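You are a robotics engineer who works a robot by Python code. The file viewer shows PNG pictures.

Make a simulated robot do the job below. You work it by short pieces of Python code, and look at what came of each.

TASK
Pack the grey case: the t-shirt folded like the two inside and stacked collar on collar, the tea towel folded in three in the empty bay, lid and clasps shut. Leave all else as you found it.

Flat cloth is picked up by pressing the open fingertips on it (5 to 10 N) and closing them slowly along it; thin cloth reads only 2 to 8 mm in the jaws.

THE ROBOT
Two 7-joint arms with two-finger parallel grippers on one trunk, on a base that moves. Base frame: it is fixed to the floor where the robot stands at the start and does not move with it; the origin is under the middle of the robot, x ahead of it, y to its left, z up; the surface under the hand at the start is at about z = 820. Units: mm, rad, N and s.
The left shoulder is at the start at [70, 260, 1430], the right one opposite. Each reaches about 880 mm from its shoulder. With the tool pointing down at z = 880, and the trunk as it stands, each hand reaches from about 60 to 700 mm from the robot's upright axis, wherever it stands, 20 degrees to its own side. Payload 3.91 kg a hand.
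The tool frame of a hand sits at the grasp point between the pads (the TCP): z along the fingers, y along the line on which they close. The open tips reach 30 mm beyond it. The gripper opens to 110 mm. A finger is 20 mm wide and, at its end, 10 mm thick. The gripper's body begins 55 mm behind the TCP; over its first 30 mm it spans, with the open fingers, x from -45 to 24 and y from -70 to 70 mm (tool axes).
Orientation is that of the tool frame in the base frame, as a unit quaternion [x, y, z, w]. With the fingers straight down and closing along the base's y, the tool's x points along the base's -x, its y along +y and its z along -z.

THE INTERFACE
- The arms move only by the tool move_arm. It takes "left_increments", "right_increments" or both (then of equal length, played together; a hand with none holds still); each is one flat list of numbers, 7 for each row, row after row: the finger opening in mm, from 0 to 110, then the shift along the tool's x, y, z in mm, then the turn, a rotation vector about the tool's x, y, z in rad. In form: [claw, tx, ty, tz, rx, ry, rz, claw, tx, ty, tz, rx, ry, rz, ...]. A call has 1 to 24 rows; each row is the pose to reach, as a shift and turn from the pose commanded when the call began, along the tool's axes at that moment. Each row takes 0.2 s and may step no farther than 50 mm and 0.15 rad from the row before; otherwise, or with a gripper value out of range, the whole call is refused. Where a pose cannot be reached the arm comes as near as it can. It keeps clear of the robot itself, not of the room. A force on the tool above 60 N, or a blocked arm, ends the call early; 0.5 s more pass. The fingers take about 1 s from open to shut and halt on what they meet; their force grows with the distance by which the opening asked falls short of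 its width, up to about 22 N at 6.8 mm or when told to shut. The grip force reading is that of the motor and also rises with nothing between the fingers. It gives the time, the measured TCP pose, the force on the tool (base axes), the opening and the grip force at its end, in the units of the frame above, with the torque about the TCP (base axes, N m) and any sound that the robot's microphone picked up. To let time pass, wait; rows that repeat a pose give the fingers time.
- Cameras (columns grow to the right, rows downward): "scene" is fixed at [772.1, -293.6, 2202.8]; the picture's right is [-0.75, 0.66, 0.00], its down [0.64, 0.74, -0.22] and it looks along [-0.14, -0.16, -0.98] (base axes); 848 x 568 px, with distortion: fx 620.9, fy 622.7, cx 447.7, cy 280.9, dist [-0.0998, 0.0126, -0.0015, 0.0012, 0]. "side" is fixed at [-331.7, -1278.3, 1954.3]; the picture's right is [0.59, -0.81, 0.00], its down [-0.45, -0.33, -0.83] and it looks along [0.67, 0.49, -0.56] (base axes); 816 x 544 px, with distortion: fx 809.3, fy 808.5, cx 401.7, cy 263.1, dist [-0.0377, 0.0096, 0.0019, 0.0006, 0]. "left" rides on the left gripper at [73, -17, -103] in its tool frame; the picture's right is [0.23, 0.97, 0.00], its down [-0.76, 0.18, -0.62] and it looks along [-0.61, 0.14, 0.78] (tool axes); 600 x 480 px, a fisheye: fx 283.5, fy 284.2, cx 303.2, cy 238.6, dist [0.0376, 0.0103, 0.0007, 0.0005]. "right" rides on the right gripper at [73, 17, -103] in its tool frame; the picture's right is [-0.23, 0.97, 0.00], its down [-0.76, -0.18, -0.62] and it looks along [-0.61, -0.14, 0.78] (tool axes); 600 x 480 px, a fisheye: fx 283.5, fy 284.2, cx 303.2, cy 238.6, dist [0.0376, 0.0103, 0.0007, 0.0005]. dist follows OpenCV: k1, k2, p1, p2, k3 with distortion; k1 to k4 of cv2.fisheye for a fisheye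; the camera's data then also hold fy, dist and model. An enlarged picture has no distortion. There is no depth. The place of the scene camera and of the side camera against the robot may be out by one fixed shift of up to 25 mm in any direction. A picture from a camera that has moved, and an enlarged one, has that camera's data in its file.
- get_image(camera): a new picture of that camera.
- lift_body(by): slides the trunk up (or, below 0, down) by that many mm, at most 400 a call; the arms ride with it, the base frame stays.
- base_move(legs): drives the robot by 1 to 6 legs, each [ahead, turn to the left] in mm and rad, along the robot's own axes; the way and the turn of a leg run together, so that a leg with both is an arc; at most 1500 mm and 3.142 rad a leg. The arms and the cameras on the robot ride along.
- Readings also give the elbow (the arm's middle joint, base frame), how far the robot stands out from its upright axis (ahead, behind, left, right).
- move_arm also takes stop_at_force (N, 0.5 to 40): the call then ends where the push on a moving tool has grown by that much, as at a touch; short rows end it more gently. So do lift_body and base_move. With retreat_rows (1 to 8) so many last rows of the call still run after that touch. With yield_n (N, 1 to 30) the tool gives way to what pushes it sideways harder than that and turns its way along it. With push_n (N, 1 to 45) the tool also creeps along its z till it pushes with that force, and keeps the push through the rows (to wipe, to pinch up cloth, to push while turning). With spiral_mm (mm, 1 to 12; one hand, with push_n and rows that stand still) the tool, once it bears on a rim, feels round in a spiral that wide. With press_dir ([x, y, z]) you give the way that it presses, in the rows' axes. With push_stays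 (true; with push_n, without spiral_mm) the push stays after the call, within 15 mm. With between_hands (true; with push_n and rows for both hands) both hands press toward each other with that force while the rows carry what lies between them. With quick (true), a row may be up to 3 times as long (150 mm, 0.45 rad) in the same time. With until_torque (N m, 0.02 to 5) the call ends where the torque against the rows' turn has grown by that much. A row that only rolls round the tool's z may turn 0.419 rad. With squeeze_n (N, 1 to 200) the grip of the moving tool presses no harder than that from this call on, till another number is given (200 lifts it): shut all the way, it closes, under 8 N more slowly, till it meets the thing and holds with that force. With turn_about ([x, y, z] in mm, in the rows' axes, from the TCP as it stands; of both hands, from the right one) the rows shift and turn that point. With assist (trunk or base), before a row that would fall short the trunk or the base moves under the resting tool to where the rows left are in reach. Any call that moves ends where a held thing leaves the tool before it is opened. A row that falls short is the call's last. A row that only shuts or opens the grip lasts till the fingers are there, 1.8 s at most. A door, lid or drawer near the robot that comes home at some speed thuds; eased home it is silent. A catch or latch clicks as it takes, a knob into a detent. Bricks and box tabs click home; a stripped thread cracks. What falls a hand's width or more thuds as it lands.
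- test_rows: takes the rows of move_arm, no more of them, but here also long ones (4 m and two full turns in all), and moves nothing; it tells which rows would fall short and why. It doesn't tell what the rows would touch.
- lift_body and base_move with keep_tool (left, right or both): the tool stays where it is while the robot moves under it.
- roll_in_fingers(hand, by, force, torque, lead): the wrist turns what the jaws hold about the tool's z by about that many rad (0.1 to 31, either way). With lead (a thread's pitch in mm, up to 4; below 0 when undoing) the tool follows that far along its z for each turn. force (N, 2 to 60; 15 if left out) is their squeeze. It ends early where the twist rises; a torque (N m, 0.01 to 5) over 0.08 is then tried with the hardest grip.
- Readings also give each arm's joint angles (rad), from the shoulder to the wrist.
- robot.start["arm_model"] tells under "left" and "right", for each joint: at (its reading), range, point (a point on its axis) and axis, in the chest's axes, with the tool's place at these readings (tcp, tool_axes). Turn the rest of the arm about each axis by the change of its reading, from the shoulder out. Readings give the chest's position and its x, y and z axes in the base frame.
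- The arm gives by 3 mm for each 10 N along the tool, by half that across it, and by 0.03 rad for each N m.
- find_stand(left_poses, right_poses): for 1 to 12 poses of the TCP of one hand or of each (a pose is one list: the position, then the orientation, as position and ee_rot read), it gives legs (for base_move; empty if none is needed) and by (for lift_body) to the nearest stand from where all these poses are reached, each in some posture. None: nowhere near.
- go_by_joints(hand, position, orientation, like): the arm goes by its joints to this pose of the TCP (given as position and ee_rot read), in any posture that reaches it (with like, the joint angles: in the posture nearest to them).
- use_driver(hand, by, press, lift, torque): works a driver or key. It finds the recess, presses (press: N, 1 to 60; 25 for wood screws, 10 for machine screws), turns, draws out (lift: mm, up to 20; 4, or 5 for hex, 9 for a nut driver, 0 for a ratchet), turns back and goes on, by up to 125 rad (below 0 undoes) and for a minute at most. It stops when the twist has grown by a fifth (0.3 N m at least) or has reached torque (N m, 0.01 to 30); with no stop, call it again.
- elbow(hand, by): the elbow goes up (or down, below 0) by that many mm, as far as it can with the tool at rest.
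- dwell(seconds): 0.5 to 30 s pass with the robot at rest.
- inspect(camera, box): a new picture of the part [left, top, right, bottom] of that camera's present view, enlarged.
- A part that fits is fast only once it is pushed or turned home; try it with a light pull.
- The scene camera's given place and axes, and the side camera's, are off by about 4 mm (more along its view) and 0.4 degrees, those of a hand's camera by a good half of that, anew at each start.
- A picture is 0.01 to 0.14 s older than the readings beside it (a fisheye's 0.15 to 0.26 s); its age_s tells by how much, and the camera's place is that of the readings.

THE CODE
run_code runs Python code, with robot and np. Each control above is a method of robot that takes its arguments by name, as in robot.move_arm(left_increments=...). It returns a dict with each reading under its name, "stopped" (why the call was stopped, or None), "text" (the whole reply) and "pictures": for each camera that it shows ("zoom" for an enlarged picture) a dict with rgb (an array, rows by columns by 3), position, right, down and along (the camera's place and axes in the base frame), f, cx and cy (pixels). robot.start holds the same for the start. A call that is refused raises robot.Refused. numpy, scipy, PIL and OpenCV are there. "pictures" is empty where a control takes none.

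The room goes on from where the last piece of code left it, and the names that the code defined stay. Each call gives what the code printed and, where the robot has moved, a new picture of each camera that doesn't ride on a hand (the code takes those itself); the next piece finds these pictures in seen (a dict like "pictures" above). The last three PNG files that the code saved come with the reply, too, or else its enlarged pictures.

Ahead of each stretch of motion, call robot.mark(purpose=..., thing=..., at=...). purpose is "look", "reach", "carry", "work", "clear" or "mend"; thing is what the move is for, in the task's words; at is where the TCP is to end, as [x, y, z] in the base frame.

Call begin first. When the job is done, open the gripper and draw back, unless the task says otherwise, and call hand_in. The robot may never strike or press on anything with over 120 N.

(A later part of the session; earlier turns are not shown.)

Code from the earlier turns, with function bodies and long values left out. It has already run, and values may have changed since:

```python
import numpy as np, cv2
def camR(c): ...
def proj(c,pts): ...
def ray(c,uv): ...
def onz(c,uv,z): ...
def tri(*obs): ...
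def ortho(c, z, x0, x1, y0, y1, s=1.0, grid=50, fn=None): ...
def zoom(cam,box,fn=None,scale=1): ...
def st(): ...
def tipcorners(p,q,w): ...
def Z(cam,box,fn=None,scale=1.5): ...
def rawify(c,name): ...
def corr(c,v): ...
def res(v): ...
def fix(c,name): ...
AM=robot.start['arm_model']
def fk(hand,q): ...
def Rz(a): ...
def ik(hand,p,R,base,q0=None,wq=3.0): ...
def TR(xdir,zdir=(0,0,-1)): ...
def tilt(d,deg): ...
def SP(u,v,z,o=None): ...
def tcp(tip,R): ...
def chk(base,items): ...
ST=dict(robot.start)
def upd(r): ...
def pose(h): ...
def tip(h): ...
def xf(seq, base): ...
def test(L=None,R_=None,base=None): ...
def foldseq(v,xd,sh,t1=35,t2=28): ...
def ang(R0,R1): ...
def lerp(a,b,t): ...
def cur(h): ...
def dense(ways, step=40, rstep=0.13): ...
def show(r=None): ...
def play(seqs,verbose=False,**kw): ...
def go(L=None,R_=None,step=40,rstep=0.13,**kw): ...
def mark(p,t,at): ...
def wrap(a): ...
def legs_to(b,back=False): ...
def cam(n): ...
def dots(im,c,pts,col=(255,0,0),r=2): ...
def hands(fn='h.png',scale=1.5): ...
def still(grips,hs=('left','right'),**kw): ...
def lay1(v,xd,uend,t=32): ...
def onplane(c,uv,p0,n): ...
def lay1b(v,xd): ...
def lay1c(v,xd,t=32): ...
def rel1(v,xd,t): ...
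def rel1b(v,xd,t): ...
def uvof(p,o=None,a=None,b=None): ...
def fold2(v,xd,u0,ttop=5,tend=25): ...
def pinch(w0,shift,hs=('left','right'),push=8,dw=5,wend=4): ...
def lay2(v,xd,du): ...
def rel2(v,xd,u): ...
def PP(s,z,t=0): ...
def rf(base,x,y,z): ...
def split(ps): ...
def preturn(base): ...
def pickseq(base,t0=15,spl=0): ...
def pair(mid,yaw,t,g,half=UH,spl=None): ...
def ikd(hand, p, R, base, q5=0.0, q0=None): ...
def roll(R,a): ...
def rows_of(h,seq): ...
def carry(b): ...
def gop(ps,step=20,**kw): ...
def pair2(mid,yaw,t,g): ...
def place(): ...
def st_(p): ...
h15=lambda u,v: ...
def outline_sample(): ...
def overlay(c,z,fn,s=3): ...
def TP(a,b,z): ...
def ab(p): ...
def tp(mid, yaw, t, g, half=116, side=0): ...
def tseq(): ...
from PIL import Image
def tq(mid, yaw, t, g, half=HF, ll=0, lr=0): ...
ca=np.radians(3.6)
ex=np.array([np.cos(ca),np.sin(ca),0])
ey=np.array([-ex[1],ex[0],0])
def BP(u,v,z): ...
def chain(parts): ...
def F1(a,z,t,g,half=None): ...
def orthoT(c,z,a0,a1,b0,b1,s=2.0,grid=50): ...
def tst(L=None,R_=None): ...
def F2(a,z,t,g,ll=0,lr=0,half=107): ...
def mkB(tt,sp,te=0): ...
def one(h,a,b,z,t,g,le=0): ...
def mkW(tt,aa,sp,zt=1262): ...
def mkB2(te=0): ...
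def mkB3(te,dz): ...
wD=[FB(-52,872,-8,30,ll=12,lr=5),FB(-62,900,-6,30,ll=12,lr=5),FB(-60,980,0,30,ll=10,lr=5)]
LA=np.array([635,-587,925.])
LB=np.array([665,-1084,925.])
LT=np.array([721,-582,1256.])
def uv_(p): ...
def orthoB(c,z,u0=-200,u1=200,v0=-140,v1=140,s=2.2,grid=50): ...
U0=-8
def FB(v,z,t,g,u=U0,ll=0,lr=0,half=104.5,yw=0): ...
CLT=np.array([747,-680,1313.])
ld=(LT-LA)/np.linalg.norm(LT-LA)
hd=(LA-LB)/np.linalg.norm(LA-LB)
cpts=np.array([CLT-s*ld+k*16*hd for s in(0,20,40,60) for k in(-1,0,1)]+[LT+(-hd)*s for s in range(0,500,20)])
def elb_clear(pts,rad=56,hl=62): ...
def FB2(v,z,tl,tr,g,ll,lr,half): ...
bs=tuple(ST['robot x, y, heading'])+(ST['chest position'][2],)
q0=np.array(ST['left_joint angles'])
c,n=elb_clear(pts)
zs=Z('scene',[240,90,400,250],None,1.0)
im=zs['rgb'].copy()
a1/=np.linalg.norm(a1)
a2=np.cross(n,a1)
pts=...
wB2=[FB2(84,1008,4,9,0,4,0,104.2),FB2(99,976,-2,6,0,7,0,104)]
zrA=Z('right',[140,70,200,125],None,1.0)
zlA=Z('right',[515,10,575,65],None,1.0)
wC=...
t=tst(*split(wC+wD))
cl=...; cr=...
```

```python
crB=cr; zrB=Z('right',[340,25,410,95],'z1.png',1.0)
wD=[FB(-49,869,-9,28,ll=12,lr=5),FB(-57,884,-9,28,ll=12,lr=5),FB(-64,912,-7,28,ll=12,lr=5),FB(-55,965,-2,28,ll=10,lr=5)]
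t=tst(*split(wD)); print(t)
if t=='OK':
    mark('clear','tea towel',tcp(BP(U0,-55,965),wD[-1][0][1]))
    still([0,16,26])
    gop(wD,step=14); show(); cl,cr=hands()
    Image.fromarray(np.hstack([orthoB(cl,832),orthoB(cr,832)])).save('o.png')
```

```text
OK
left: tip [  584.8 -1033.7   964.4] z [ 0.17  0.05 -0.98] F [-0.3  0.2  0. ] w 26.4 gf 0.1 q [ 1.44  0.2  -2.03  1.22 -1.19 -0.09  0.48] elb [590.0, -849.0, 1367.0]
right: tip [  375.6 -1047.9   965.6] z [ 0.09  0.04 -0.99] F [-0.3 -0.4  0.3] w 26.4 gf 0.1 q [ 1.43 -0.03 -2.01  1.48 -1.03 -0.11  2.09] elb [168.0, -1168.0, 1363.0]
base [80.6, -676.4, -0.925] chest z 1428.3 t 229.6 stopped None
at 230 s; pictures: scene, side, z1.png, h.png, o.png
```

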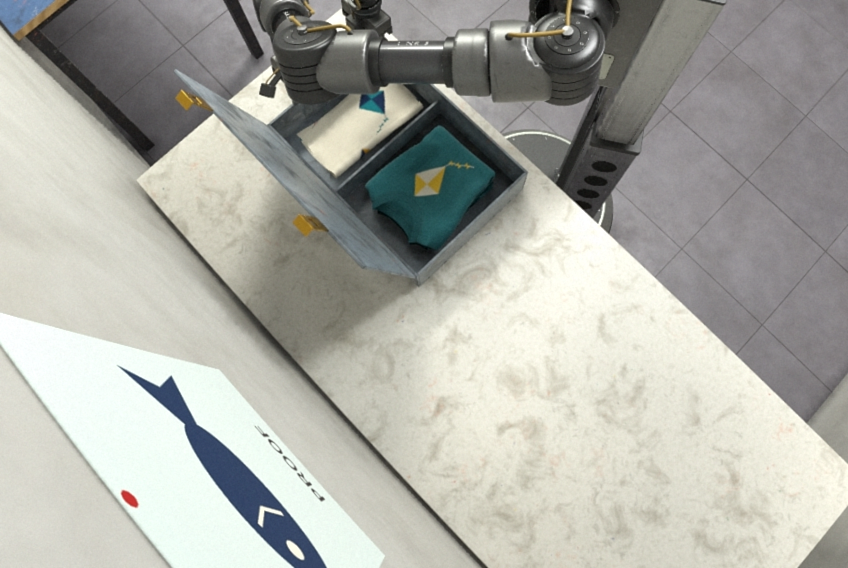

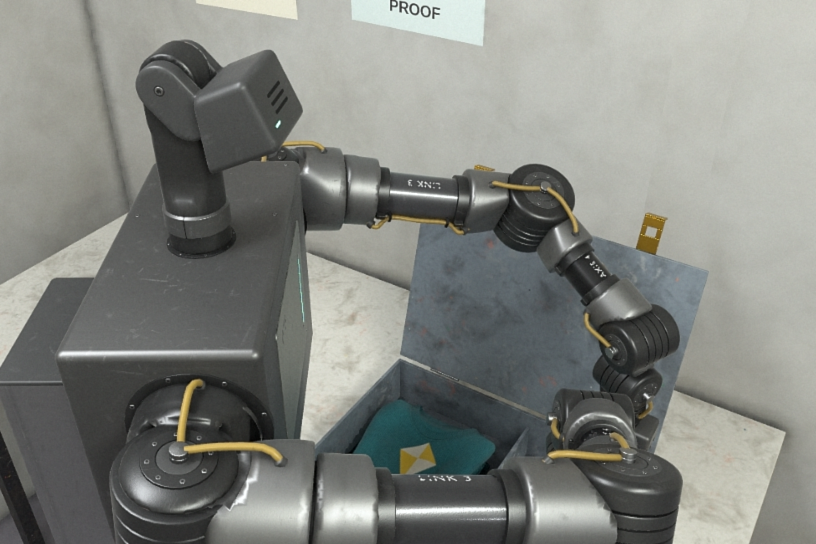

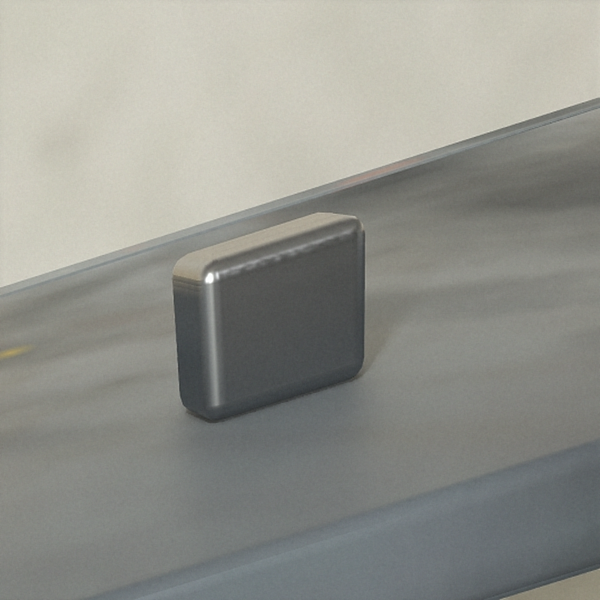

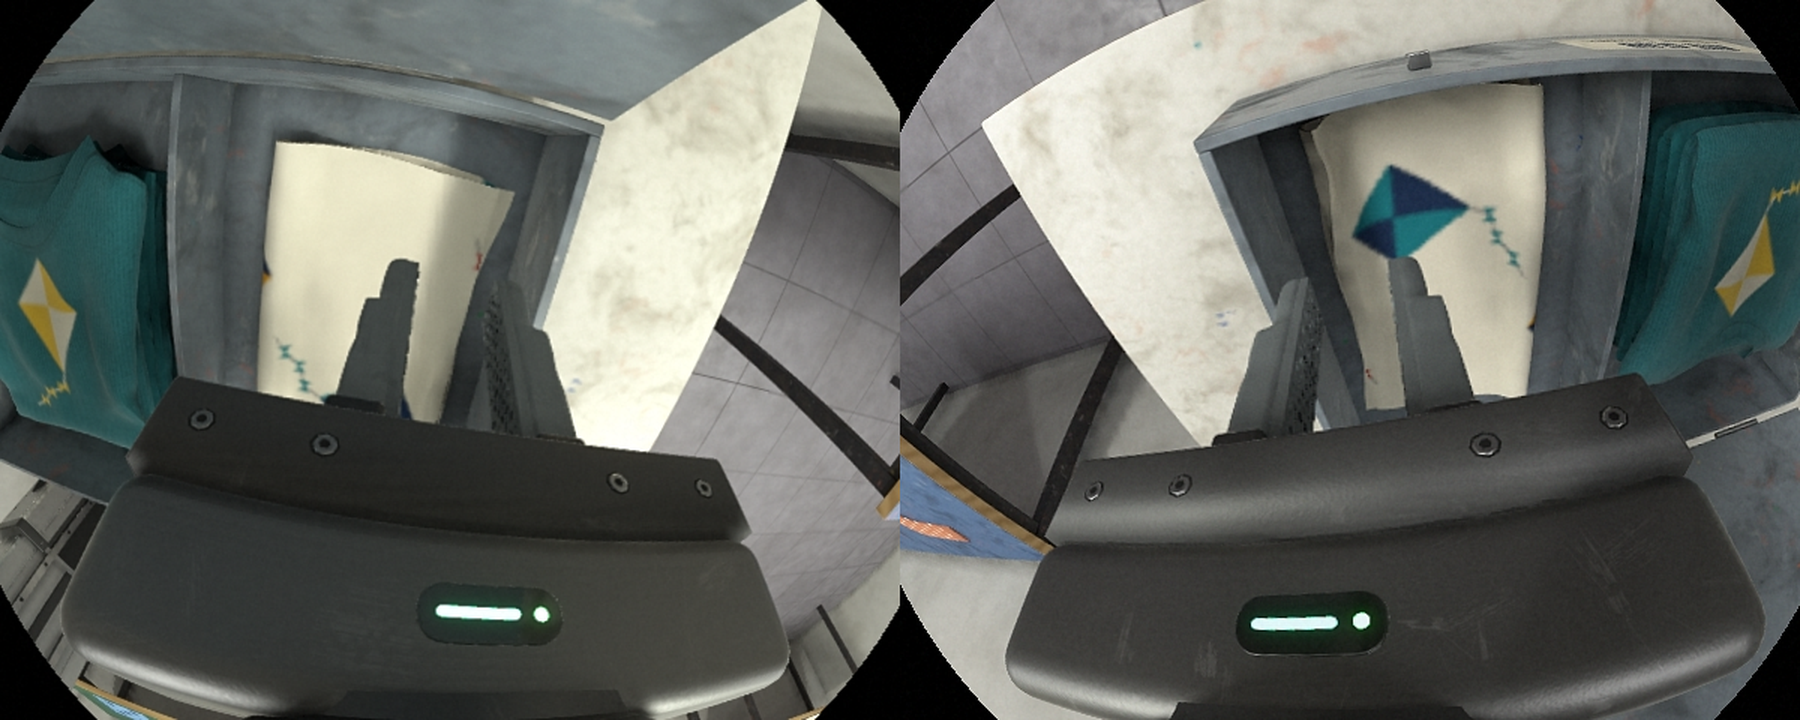

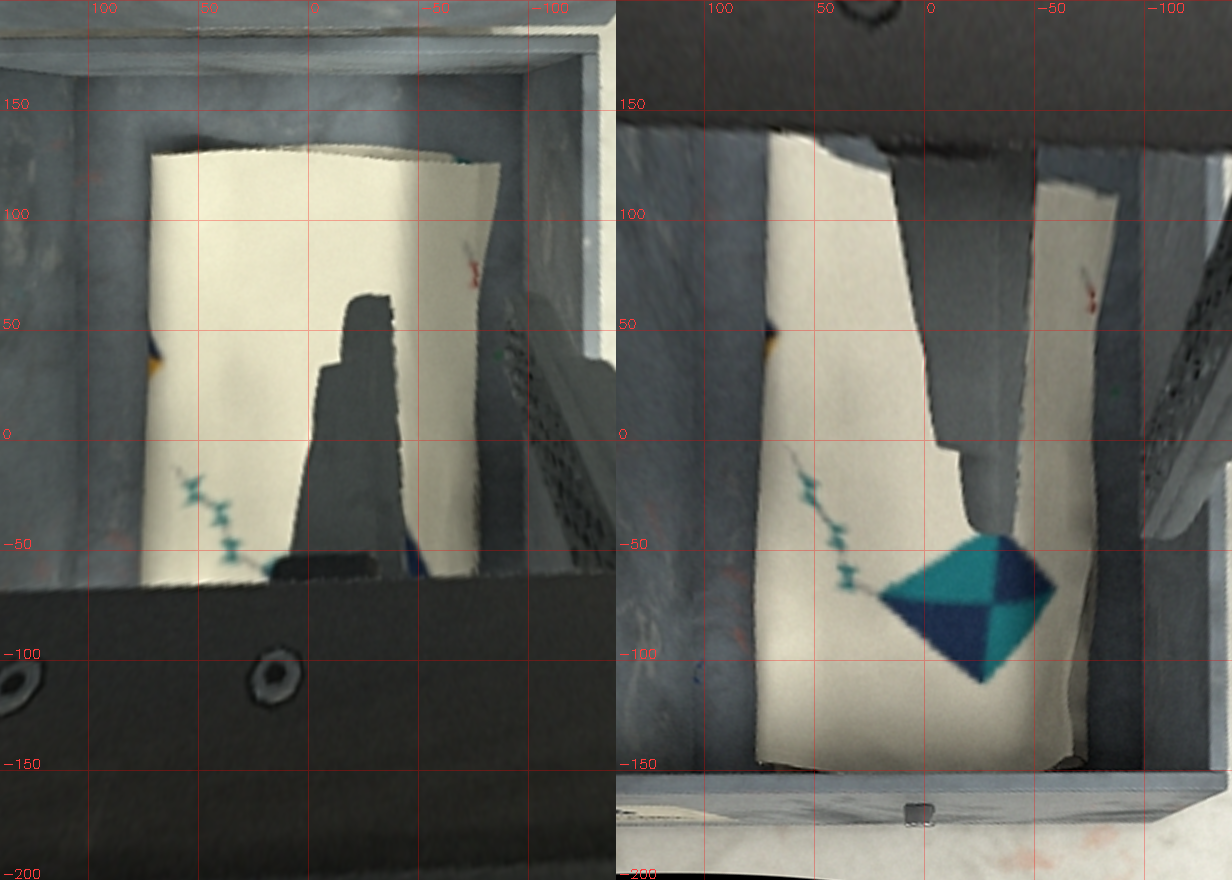

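```python
hs1=Z('scene',[160,55,235,125],None,1.4); hs2=Z('scene',[275,185,350,255],None,1.4)
hd2=Z('side',[625,195,715,279],None,1.4)
print(hs1['rgb'].shape,hd2['rgb'].shape)
Image.fromarray(np.hstack([hs1['rgb'],hs2['rgb']])).save('a.png'); Image.fromarray(hd2['rgb']).save('b.png')
zt=Z('right',[250,50,450,200],'c.png',1.5)
```

```text
(800, 1187, 3) (758, 1142, 3)
at 230 s; pictures: b.png, c.png
```

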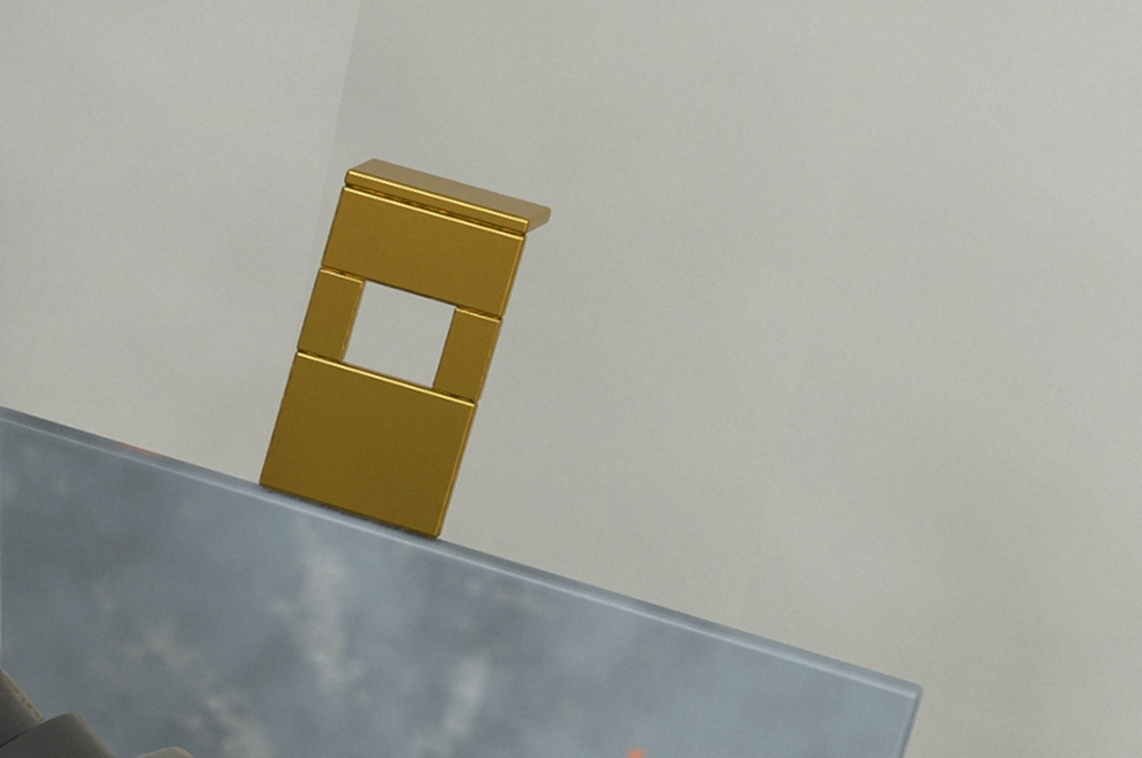

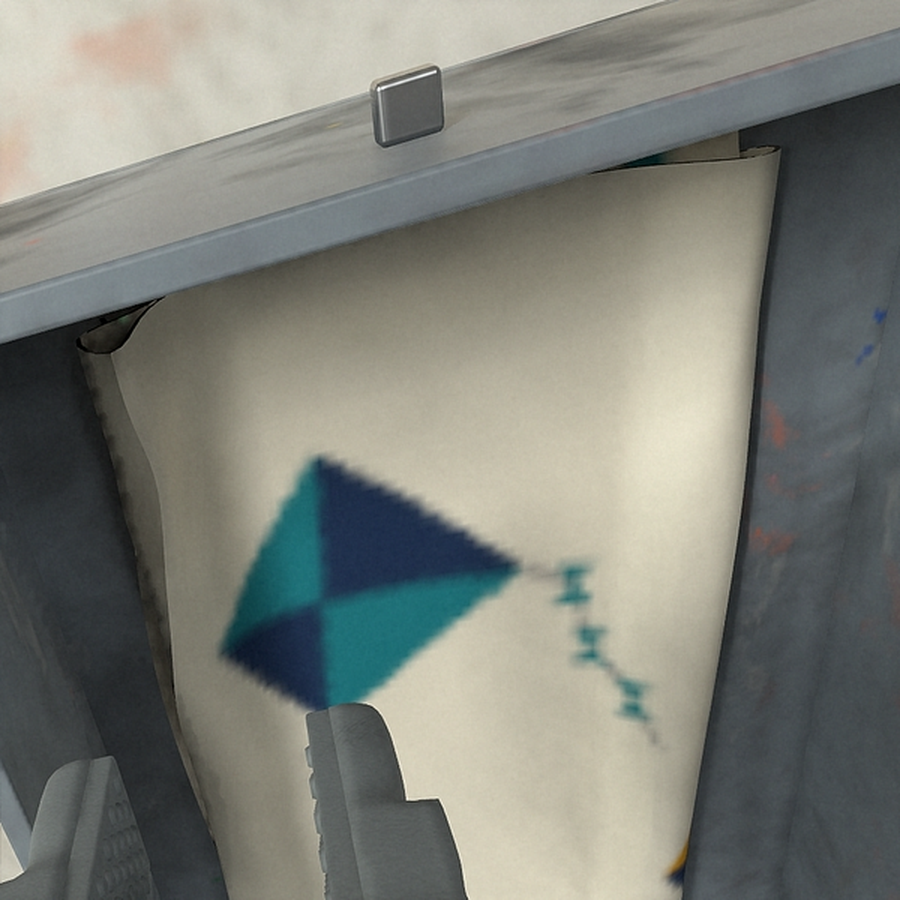

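```python
Image.fromarray(hs1['rgb']).save('a.png'); Image.fromarray(hs2['rgb']).save('b.png')
hh=Z('side',[385,335,505,415],'c.png',1.4)
```

```text
at 230 s; pictures: a.png, b.png, c.png
```

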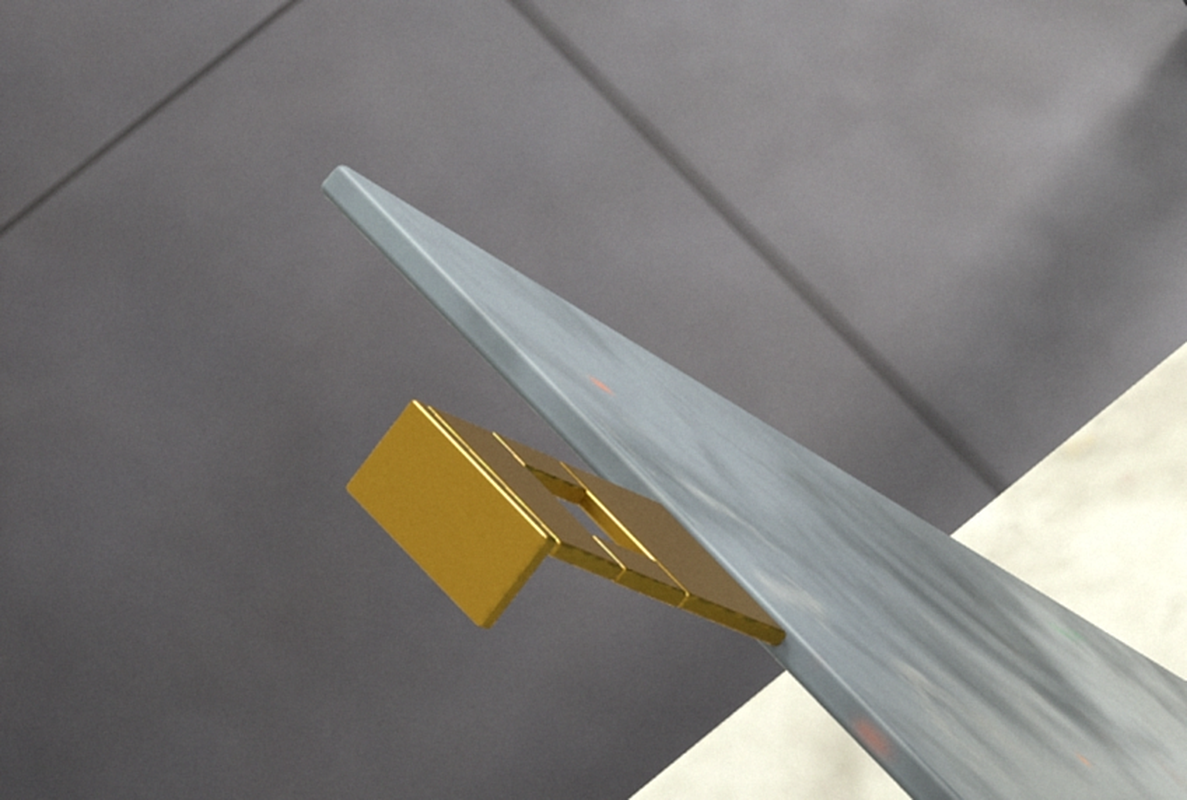

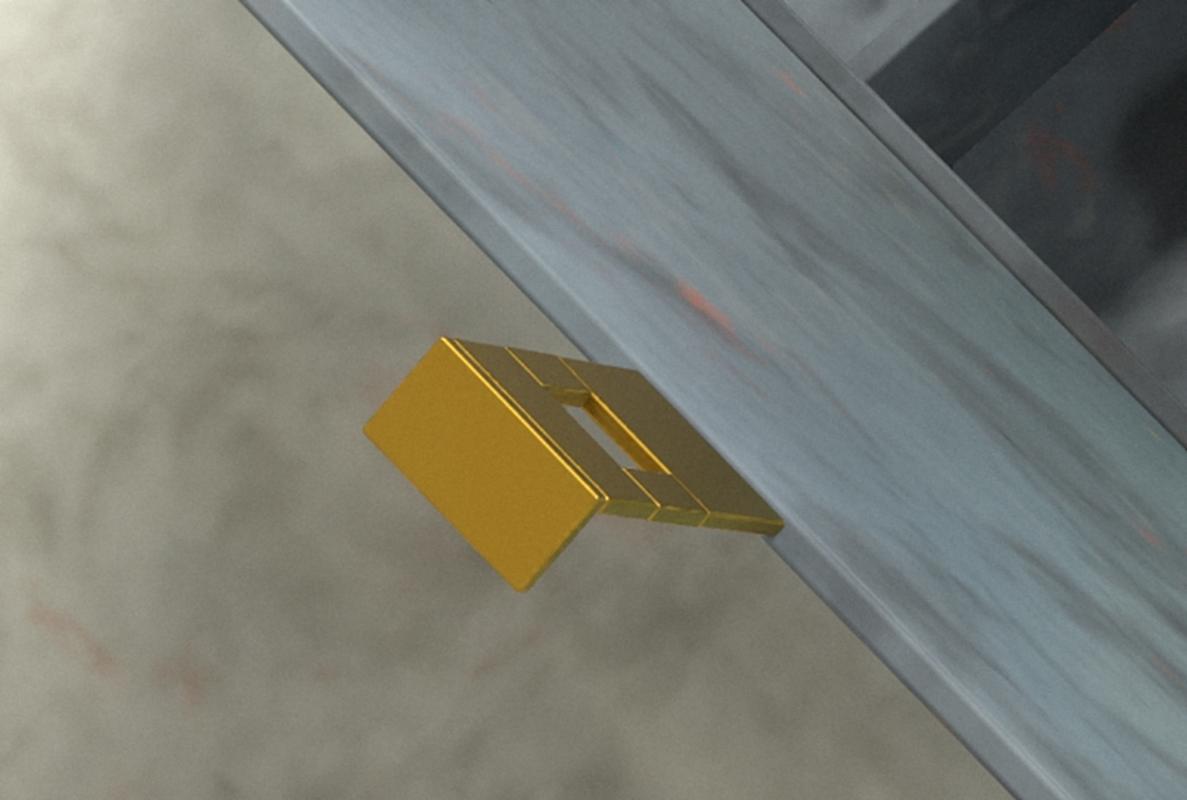

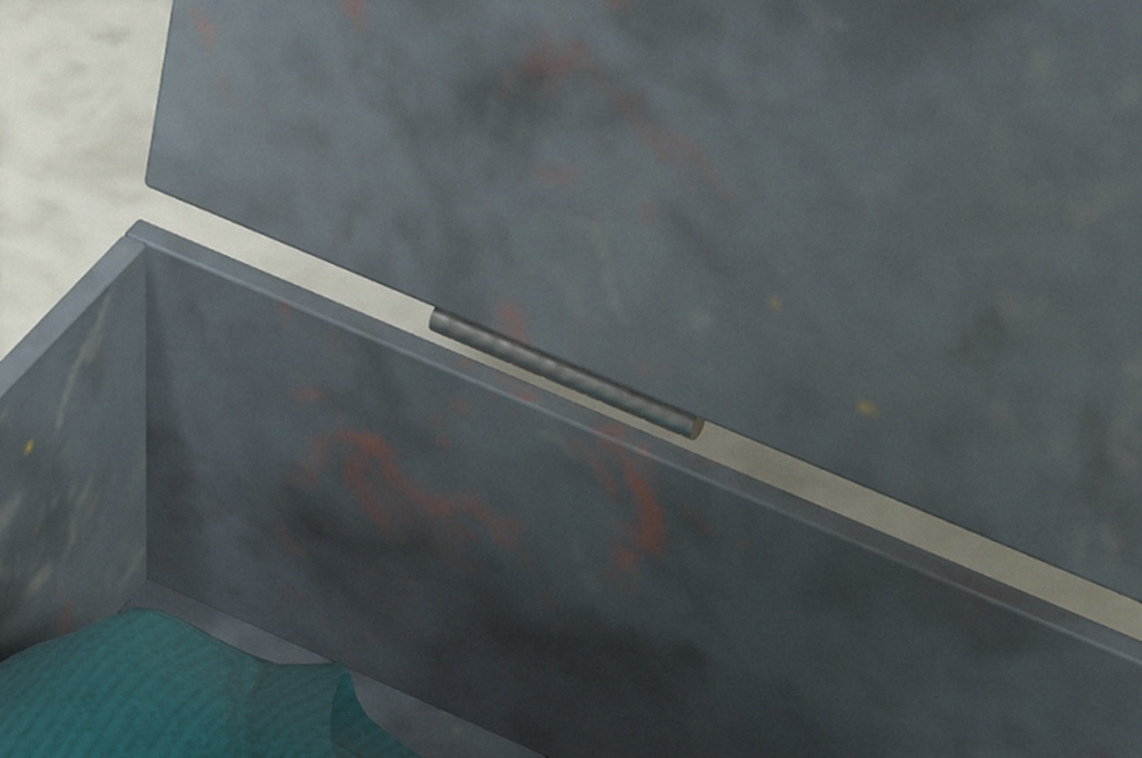

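```python
pts={'tipR':((415,401),(529,221)),'tipL':((556,541),(349,171)),'lipR':((346,488),(551,207)),'lipL':((484,628),(373,159)),'baseL':((785,632),(260,485)),'winTop':((625,571),(321,267)),'winBot':((689,595),(297,351)),'lidcorner':((345,167),(921,690))}
HP={}
for k,(a,b) in pts.items():
    p,e=tri((hs1,a),(hd2,b)); HP[k]=p; print(k,p,uv_(p),e)
# left clasp from the scene camera on the same planes
for k,uv in {'tipR':(445,338),'tipL':(605,497),'lipR':(362,430),'lipL':(522,592),'baseL':(785,522)}.items():
    p=onz(hs2,uv,HP[k][2]); print('left',k,np.round(p,1),uv_(p))
for uv in[(432,318),(697,429)]:
    for z in(922,925,928): p=onz(hh,uv,z); print('hinge',z,uv_(p))
for uv in[(140,219),(146,183)]:
    print('corner',uv_(onz(hh,uv,920)),uv_(onz(hh,uv,932)))
# right stud: top outer corners
print('stud',[ (uv_(tri((zt,a),(zrB,b))[0]),tri((zt,a),(zrB,b))[1]) for a,b in[((376,90),(212,277)),((438,70),(358,228)),((384,145),(213,418)),((442,127),(360,372))]])
zh=Z('left',[300,30,440,110],'a.png',1.5)
Image.fromarray(np.hstack([zrA['rgb'],zlA['rgb']])).save('b.png')
```

```text
tipR [ 767.  -995.3 1313.8] (280.8, -28.0, 1313.8) [0.1, 0.1]
tipL [ 764.7 -963.6 1313.4] (280.5, 3.8, 1313.4) [0.6, 0.6]
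lipR [ 783.  -994.2 1308.4] (296.8, -27.9, 1308.4) [0.0, 0.0]
lipL [ 780.9 -962.6 1307.9] (296.7, 3.8, 1307.9) [0.3, 0.3]
baseL [ 745.6 -965.4 1259.9] (261.3, 3.2, 1259.9) [0.2, 0.2]
winTop [ 759.3 -964.  1297.1] (275.1, 3.7, 1297.1) [0.2, 0.2]
winBot [ 753.9 -964.5 1282.9] (269.7, 3.6, 1282.9) [0.1, 0.1]
lidcorner [  751.4 -1079.   1259. ] (260.0, -110.5, 1259.0) [0.7, 0.7]
left tipR [ 748.1 -694.3 1313.8] (280.8, 273.6, 1313.8)
left tipL [ 745.6 -663.  1313.4] (280.3, 305.0, 1313.4)
left lipR [ 764.3 -693.6 1308.4] (297.0, 273.3, 1308.4)
left lipL [ 761.9 -661.9 1307.9] (296.7, 305.1, 1307.9)
left baseL [ 726.9 -664.5 1259.9] (261.5, 304.7, 1259.9)
hinge 922 (175.6, 320.9, 922.0)
hinge 925 (172.7, 319.2, 925.0)
hinge 928 (169.8, 317.5, 928.0)
hinge 922 (175.7, 259.9, 922.0)
hinge 925 (172.7, 258.4, 925.0)
hinge 928 (169.8, 256.9, 928.0)
corner (171.4, 388.0, 920.0) (159.8, 380.5, 932.0)
corner (181.6, 393.0, 920.0) (169.8, 385.5, 932.0)
stud [((-180.7, -14.7, 905.0), [0.2, 0.2]), ((-180.3, -5.1, 900.7), [0.3, 0.3]), ((-173.9, -13.9, 902.0), [0.2, 0.2]), ((-173.9, -5.3, 901.5), [0.3, 0.3])]
at 230 s; pictures: a.png, b.png
```

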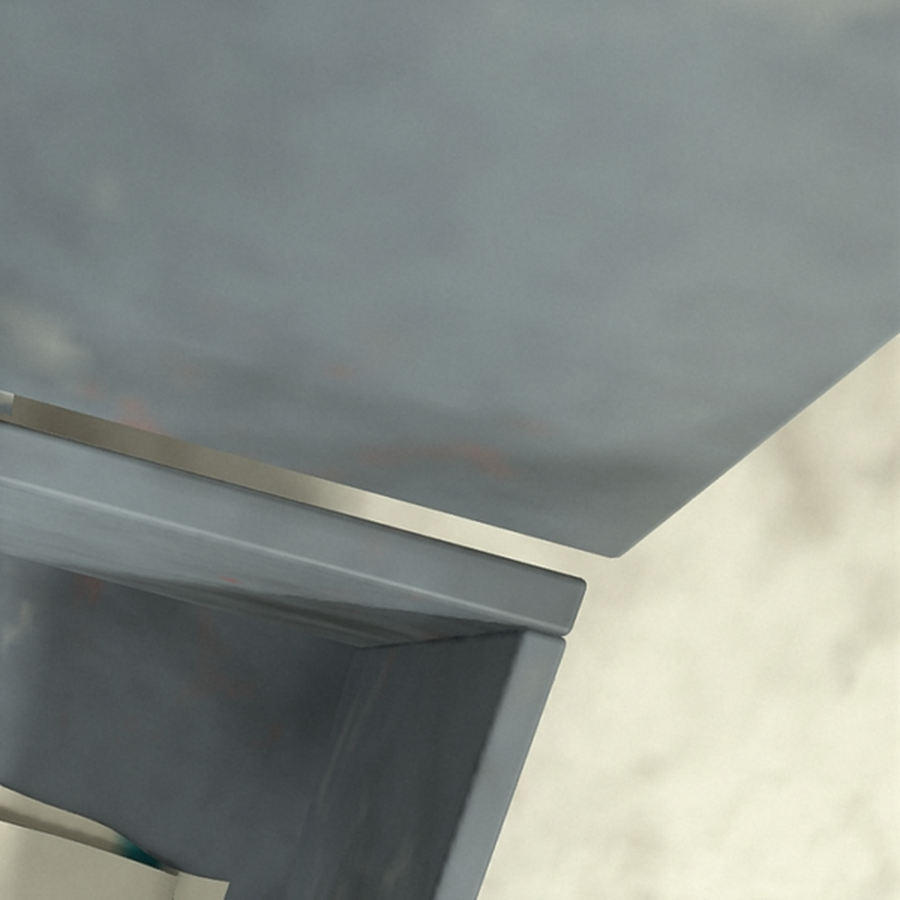

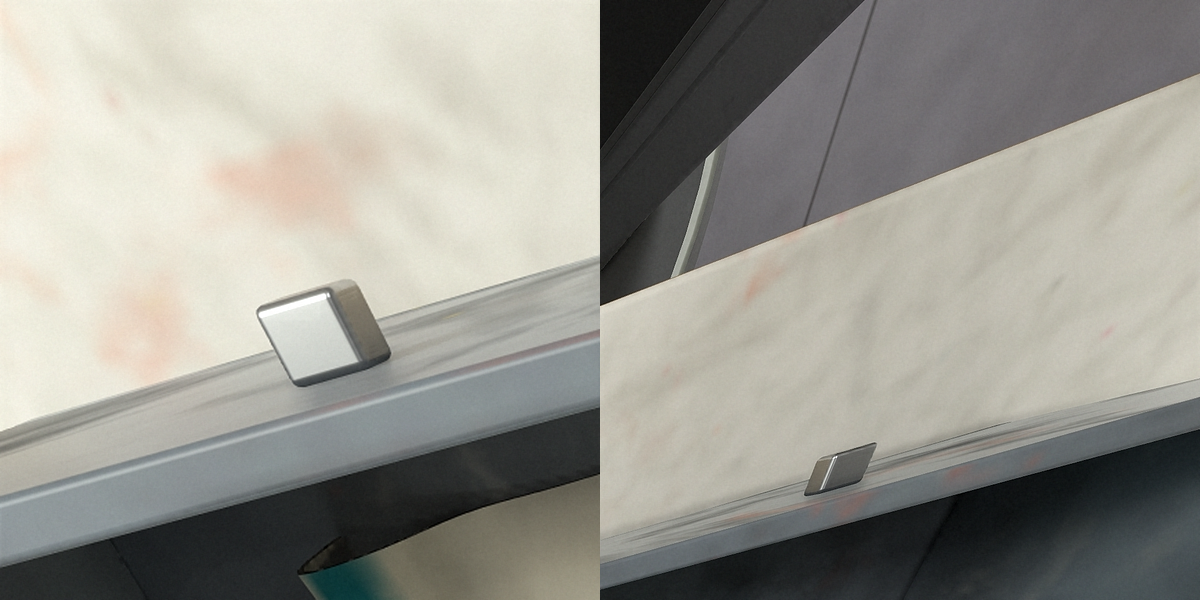

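```python
HU,HZ=172.,925.5; VL,VR=289.,-12.; EZ=np.array([0,0,1.])
def lidf(th):
    th=np.radians(th); return -np.cos(th)*ex+np.sin(th)*EZ, np.sin(th)*ex+np.cos(th)*EZ   # along the lid, outward normal
def hasp(th,rel,v):
    d,n=lidf(th); o=BP(HU,v,HZ)+346.2*d-1.8*n; s,m=lidf(th+rel); return o,s,m
def LG(th,g,rel=4.3,beta=25,s0=28,back=0,dn=0):
    o,s,m=hasp(th,rel,VL); b=np.radians(beta)
    z=-np.cos(b)*ey-np.sin(b)*s; x=np.sin(b)*ey-np.cos(b)*s
    return (o+s0*s+dn*m+(20-back)*z,np.stack([x,np.cross(z,x),z],1),g)
print([np.round(LG(t,0)[0]) for t in(105.5,50,0)])
rg=np.array(AM['left']['range'])
def arc_ik(base,q0):
    q=np.array(q0); worst=9; em=0; out=[]
    for th in [105.5,105.5,90,75,60,45,30,15,0]:
        t,R,g=LG(th,0); q,e,pts=ik('left',tcp(t,R),R,base,q0=q); worst=min(worst,np.min(np.minimum(q-rg[:,0],rg[:,1]-q))); em=max(em,e); out.append((th,q.copy(),pts[3]))
    return worst,em,out
for b in [(-90,-450,-0.925),(-90,-450,-0.6),(-130,-400,-0.925),(-130,-400,-0.6),(-30,-400,-0.6),(-30,-330,-0.8),(0,-250,-1.0),(-60,-520,-0.3)]:
    for nm,q0 in[('down',[1.0,0.2,-0.3,1.3,-0.5,-0.8,0]),('out',[1.5,0.6,-1.5,1.3,0,-0.6,-1.5])]:
        w,e,out=arc_ik(b+(1429,),q0); print(b,nm,round(w,2),round(e,1),np.round(out[1][1],1),np.round(out[5][1],1),np.round(out[-1][1],1))
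```

```text
[array([ 737., -698., 1278.]), array([ 405., -719., 1205.]), array([ 275., -727.,  925.])]
(-90, -450, -0.925) down 0.03 0.1 [ 1.2  1.  -0.7  0.8 -1.2  0.5  1. ] [ 0.1  0.7 -0.5  2.5 -0.  -1.  -0.1] [-0.3  0.1 -0.5  1.6  0.4  0.3 -1.5]
(-90, -450, -0.925) out 0.0 448.8 [ 1.4  0.8 -2.6  0.   1.4  0.8 -3. ] [ 1.4  0.2 -2.6  0.   1.5  1.6 -3. ] [ 1.1 -0.1 -2.6  0.   1.5  2.  -3. ]
(-90, -450, -0.6) down 0.0 72.8 [ 1.4  0.2  1.2  0.3 -0.5 -1.5 -0.7] [ 0.3 -0.4 -0.3  2.3  1.5 -1.6 -2.6] [-0.1  0.1 -0.9  1.4  0.5  0.2 -1.3]
(-90, -450, -0.6) out 0.0 439.7 [ 1.4  0.4 -2.6  0.   1.2  0.9 -3. ] [ 1.4 -0.1 -2.6  0.   1.5  1.6 -3. ] [ 1.1 -0.3 -2.6  0.   1.5  2.  -3. ]
(-130, -400, -0.925) down 0.0 67.0 [ 1.3  0.5  1.3  0.3 -0.8 -1.5 -0.5] [ 0.4 -0.4  0.2  2.3  1.5 -1.7 -2.8] [-0.2  0.1 -0.5  1.5  0.4  0.2 -1.4]
(-130, -400, -0.925) out 0.0 435.5 [ 1.4  0.7 -2.6  0.   1.3  0.8 -3. ] [ 1.4  0.3 -2.6  0.   1.5  1.5 -3. ] [ 1.1 -0.1 -2.6  0.   1.5  2.  -3. ]
(-130, -400, -0.6) down 0.15 34.0 [ 1.4  0.1  1.2  0.2 -0.  -1.3 -1.2] [ 0.5  0.3 -0.6  2.  -0.5 -0.9  0.1] [ 0.1  0.1 -1.   1.2  0.5  0.2 -1.2]
(-130, -400, -0.6) out 0.0 433.3 [ 1.4  0.3 -2.6  0.   1.   0.8 -3. ] [ 1.5 -0.1 -2.6  0.   1.5  1.5 -3. ] [ 1.2 -0.3 -2.6  0.   1.5  2.  -3. ]
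(-30, -400, -0.6) down 0.0 180.2 [ 1.3  0.2  0.8  0.3 -1.2 -1.1  0.1] [ 0.1 -0.2 -0.4  2.2 -0.3 -1.1 -0.6] [-0.2 -0.1 -0.8  1.3  0.3  0.3 -1.6]
(-30, -400, -0.6) out 0.0 441.6 [ 1.4  0.3 -2.6  0.   1.2  0.9 -3. ] [ 1.4 -0.2 -2.6  0.   1.5  1.6 -3. ] [ 1.1 -0.4 -2.6  0.   1.5  2.  -3. ]
(-30, -330, -0.8) down 0.25 0.0 [ 1.3  0.5 -0.5  0.6 -1.2  0.1  0.9] [ 0.4  0.2 -0.9  2.2  0.5 -1.1 -0.6] [ 0.1 -0.1 -1.3  1.1  1.   0.1 -1.1]
(-30, -330, -0.8) out 0.0 435.9 [ 1.4  0.4 -2.6  0.   1.2  0.8 -3. ] [ 1.5 -0.1 -2.6  0.   1.5  1.6 -3. ] [ 1.2 -0.3 -2.6  0.   1.5  2.  -3. ]
(0, -250, -1.0) down 0.0 12.0 [ 1.1  0.7 -0.2  1.  -1.2 -0.1  1.1] [ 1.6  0.3 -2.1  2.1 -0.7 -1.4  1.9] [ 0.9 -0.4 -2.6  1.  -0.9 -1.7  1.8]
(0, -250, -1.0) out 0.0 433.9 [ 1.4  0.5 -2.6  0.   1.2  0.8 -3. ] [ 1.5  0.  -2.6  0.   1.5  1.6 -3. ] [ 1.2 -0.3 -2.6  0.   1.5  2.  -3. ]
(-60, -520, -0.3) down 0.16 10.9 [ 1.5  0.1 -2.   0.2 -0.   1.2  1.9] [ 1.4  0.4 -2.1  2.2  0.5 -0.9  0.4] [ 0.5  0.1 -2.1  1.3  1.2 -0.2 -0.8]
(-60, -520, -0.3) out 0.16 10.9 [ 1.5  0.1 -2.   0.2 -0.   1.2  1.9] [ 1.4  0.4 -2.1  2.2  0.5 -0.9  0.4] [ 0.5  0.1 -2.1  1.3  1.2 -0.2 -0.8]
at 230 s; pictures: none, as the robot has not moved
```

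```python
import time
def follow(hand,base,q,ways,step=60,rstep=0.2):
    worst=9; em=0; out=[]; a=ways[0]
    for b in ways[1:]:
        n=max(1,int(np.ceil(np.linalg.norm(tcp(b[0],b[1])-tcp(a[0],a[1]))/step)),int(np.ceil(ang(a[1],b[1])/rstep)))
        for k in range(n):
            t,R,g=lerp(a,b,(k+1)/n); q,e,pts=ik(hand,tcp(t,R),R,base,q0=q); r_=np.array(AM[hand]['range'])
            worst=min(worst,np.min(np.minimum(q-r_[:,0],r_[:,1]-q))); em=max(em,e)
        out.append((q.copy(),pts)); a=b
        if em>15: break
    return worst,em,out
def moved(w,b):
    cx,cy,ch=ST['robot x, y, heading']; M=Rz(b[2]-ch); return (M@(np.array(w[0])-[cx,cy,0])+[b[0],b[1],0],M@w[1],w[2])
t0=time.time()
for b in [(-20,-550,-0.3),(20,-480,-0.3),(0,-450,-0.6),(40,-400,-0.6),(0,-380,-0.9),(40,-320,-0.9),(50,-550,0.0)]:
    ways=[moved(cur('left'),b),LG(105.5,30,back=60,dn=-30),LG(105.5,30)]+[LG(t,0) for t in(90,75,60,45,30,15,0)]
    w,e,out=follow('left',b+(1429,),np.array(ST['left_joint angles']),ways)
    print(b,round(w,2),round(e,1),len(out),*[np.round(out[i][0],1) for i in(1,5,8) if i<len(out)])
print(time.time()-t0)
```

```text
(-20, -550, -0.3) 0.15 0.1 9 [ 1.5  0.2 -1.5  0.5 -0.9  0.9  1.1] [ 0.7  0.5 -1.3  2.4 -0.  -1.   0.1] [-0.   0.3 -1.3  1.5  0.6  0.2 -1.3]
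(20, -480, -0.3) 0.25 0.0 9 [ 1.5  0.2 -1.2  0.7 -0.9  0.6  1.2] [ 0.5  0.2 -1.3  2.3  0.1 -1.1 -0.2] [ 0.   0.1 -1.5  1.3  0.7  0.2 -1.3]
(0, -450, -0.6) 0.14 0.1 9 [ 1.4  0.7 -1.1  1.1 -0.8  0.4  1.4] [ 0.1  0.1 -0.7  2.4  0.1 -1.1 -0.7] [-0.2  0.  -0.9  1.4  0.5  0.3 -1.5]
(40, -400, -0.6) 0.22 0.0 9 [ 1.3  0.6 -1.1  1.2 -0.8  0.3  1.5] [ 0.2 -0.  -1.1  2.3  0.9 -1.1 -1.2] [ 0.  -0.1 -1.4  1.1  0.9  0.2 -1.2]
(0, -380, -0.9) 0.08 0.1 9 [ 1.3  1.1 -1.3  1.4 -0.6  0.4  1.6] [-0.1 -0.2 -0.4  2.4  0.4 -1.1 -1.2] [-0.2 -0.1 -0.7  1.4  0.5  0.4 -1.6]
(40, -320, -0.9) 0.0 1.4 9 [ 1.3  1.  -1.2  1.4 -0.6  0.2  1.7] [ 1.1  0.3 -1.5  2.2 -1.  -1.6  1.6] [ 0.8 -0.4 -2.6  1.1 -1.  -1.9  1.9]
(50, -550, 0.0) 0.23 0.0 9 [ 1.6 -0.2 -1.6  0.4 -0.7  1.   1.3] [ 0.8  0.2 -1.6  2.3  0.  -1.   0.1] [ 0.1  0.1 -1.8  1.4  0.7  0.2 -1.2]
6.843908309936523
at 230 s; pictures: none, as the robot has not moved
```

```python
def CP(h,hz,z,g=0,t=10,yw=0):
    # closed fingers in front of a clasp: hz = distance of the tip's middle from the clasp's hinge
    v=VL if h=='left' else VR
    p=tq(BP(-174-hz,v,z),ca+np.radians(yw),t,g,half=0); return p[0] if h=='left' else p[1]
def rel_pose(h,fwd,lf,z,yaw,t,g,b):
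    p=tq(np.array([b[0],b[1],0])+Rz(b[2])@[fwd,lf,z],b[2]+yaw,t,g,half=0); return p[0] if h=='left' else p[1]
arc=[LG(t,0) for t in(90,75,60,45,30,15,0)]
for b in [(-19,-545,-0.3),(-40,-517,-0.45),(-19,-545,-0.45),(0,-520,-0.3),(20,-480,-0.3),(0,-480,-0.45)]:
    L=[rel_pose('left',500,170,1130,-0.6,30,30,b),LG(105.5,30,back=60,dn=-30),LG(105.5,30)]+arc+[LG(0,30,back=60),CP('left',42,945,yw=-45,t=20),CP('left',42,860,yw=-45,t=20),CP('left',24,860,yw=-45,t=20)]
    R_=[rel_pose('right',290,-370,1000,0,5,0,b),CP('right',42,945,yw=-20),CP('right',42,860,yw=-20),CP('right',24,860,yw=-20)]
    print(b,tst(xf(L,b),None),'||',tst(None,xf(R_,b)))
```

```text
(-19, -545, -0.3) left hand  row 6, 7, 8, 9, 10, 11, 12, 13, 14 (row 6: the arm would meet the other arm; short by 74.0 mm and 0.209  || OK
(-40, -517, -0.45) left hand  row 7, 8, 9, 10, 11, 12, 13, 14 (row 7: the arm would meet the other arm; short by 77.0 mm and 0.209  || OK
(-19, -545, -0.45) left hand  row 7, 8, 9, 10, 11, 12, 13, 14 (row 7: the arm would meet the other arm; short by 57.0 mm and 0.157  || OK
(0, -520, -0.3) left hand  row 6, 7, 8, 9, 10, 11, 12, 13, 14 (row 6: the arm would meet the other arm; short by 94.0 mm and 0.262  || OK
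(20, -480, -0.3) left hand  row 5, 6, 7, 8, 9, 10, 11, 12, 13, 14 (row 5: the arm would meet the other arm; short by 34.0 mm and 0.087  || OK
(0, -480, -0.45) left hand  row 6, 7, 8, 9, 10, 11, 12, 13, 14 (row 6: the arm would meet the other arm; short by 65.0 mm and 0.175  || OK
at 230 s; pictures: scene, side
```

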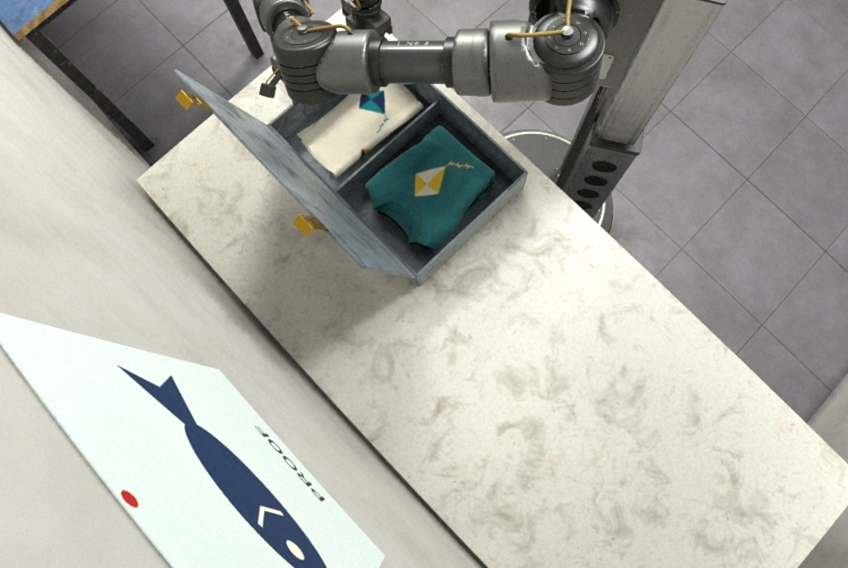

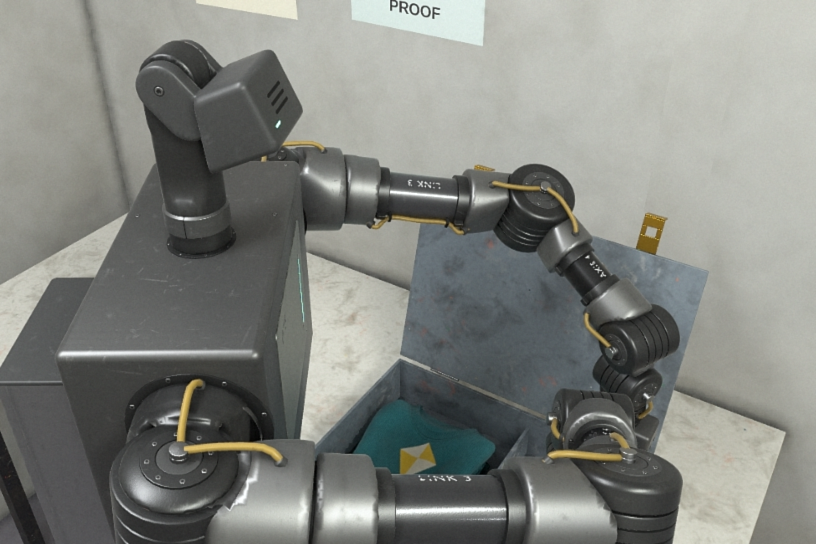

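```python
for b in [(-19,-545,-0.3),(-40,-517,-0.45),(-19,-545,-0.45),(0,-520,-0.3),(20,-480,-0.3),(0,-480,-0.45)]:
    L=[rel_pose('left',500,170,1130,-0.6,30,30,b),LG(105.5,30,back=60,dn=-30),LG(105.5,30)]+arc+[LG(0,30,back=60),CP('left',42,945,yw=-45,t=20),CP('left',42,860,yw=-45,t=20),CP('left',24,860,yw=-45,t=20)]
    R_=[rel_pose('right',290,-370,1000,0,5,0,b)]*11+[CP('right',42,945,yw=-20),CP('right',42,860,yw=-20),CP('right',24,860,yw=-20)]
    print(b,tst(xf(L,b),xf(R_,b)))
```

```text
(-19, -545, -0.3) left hand  row 12, 13, 14 (row 12: the arm would meet the robot's body; short by 18.0 mm and 0.314 
(-40, -517, -0.45) left hand  row 12, 13, 14 (row 12: the arm would meet the robot's body; short by 17.0 mm and 0.297 
(-19, -545, -0.45) left hand  row 12, 13, 14 (row 12: the arm would meet the robot's body; short by 20.0 mm and 0.349 
(0, -520, -0.3) left hand  row 12, 13, 14 (row 12: the arm would meet the robot's body; short by 20.0 mm and 0.332 
(20, -480, -0.3) left hand  row 12, 13, 14 (row 12: the arm would meet the robot's body; short by 23.0 mm and 0.384 
(0, -480, -0.45) left hand  row 12, 13, 14 (row 12: the arm would meet the robot's body; short by 20.0 mm and 0.349
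at 230 s; pictures: scene, side
```

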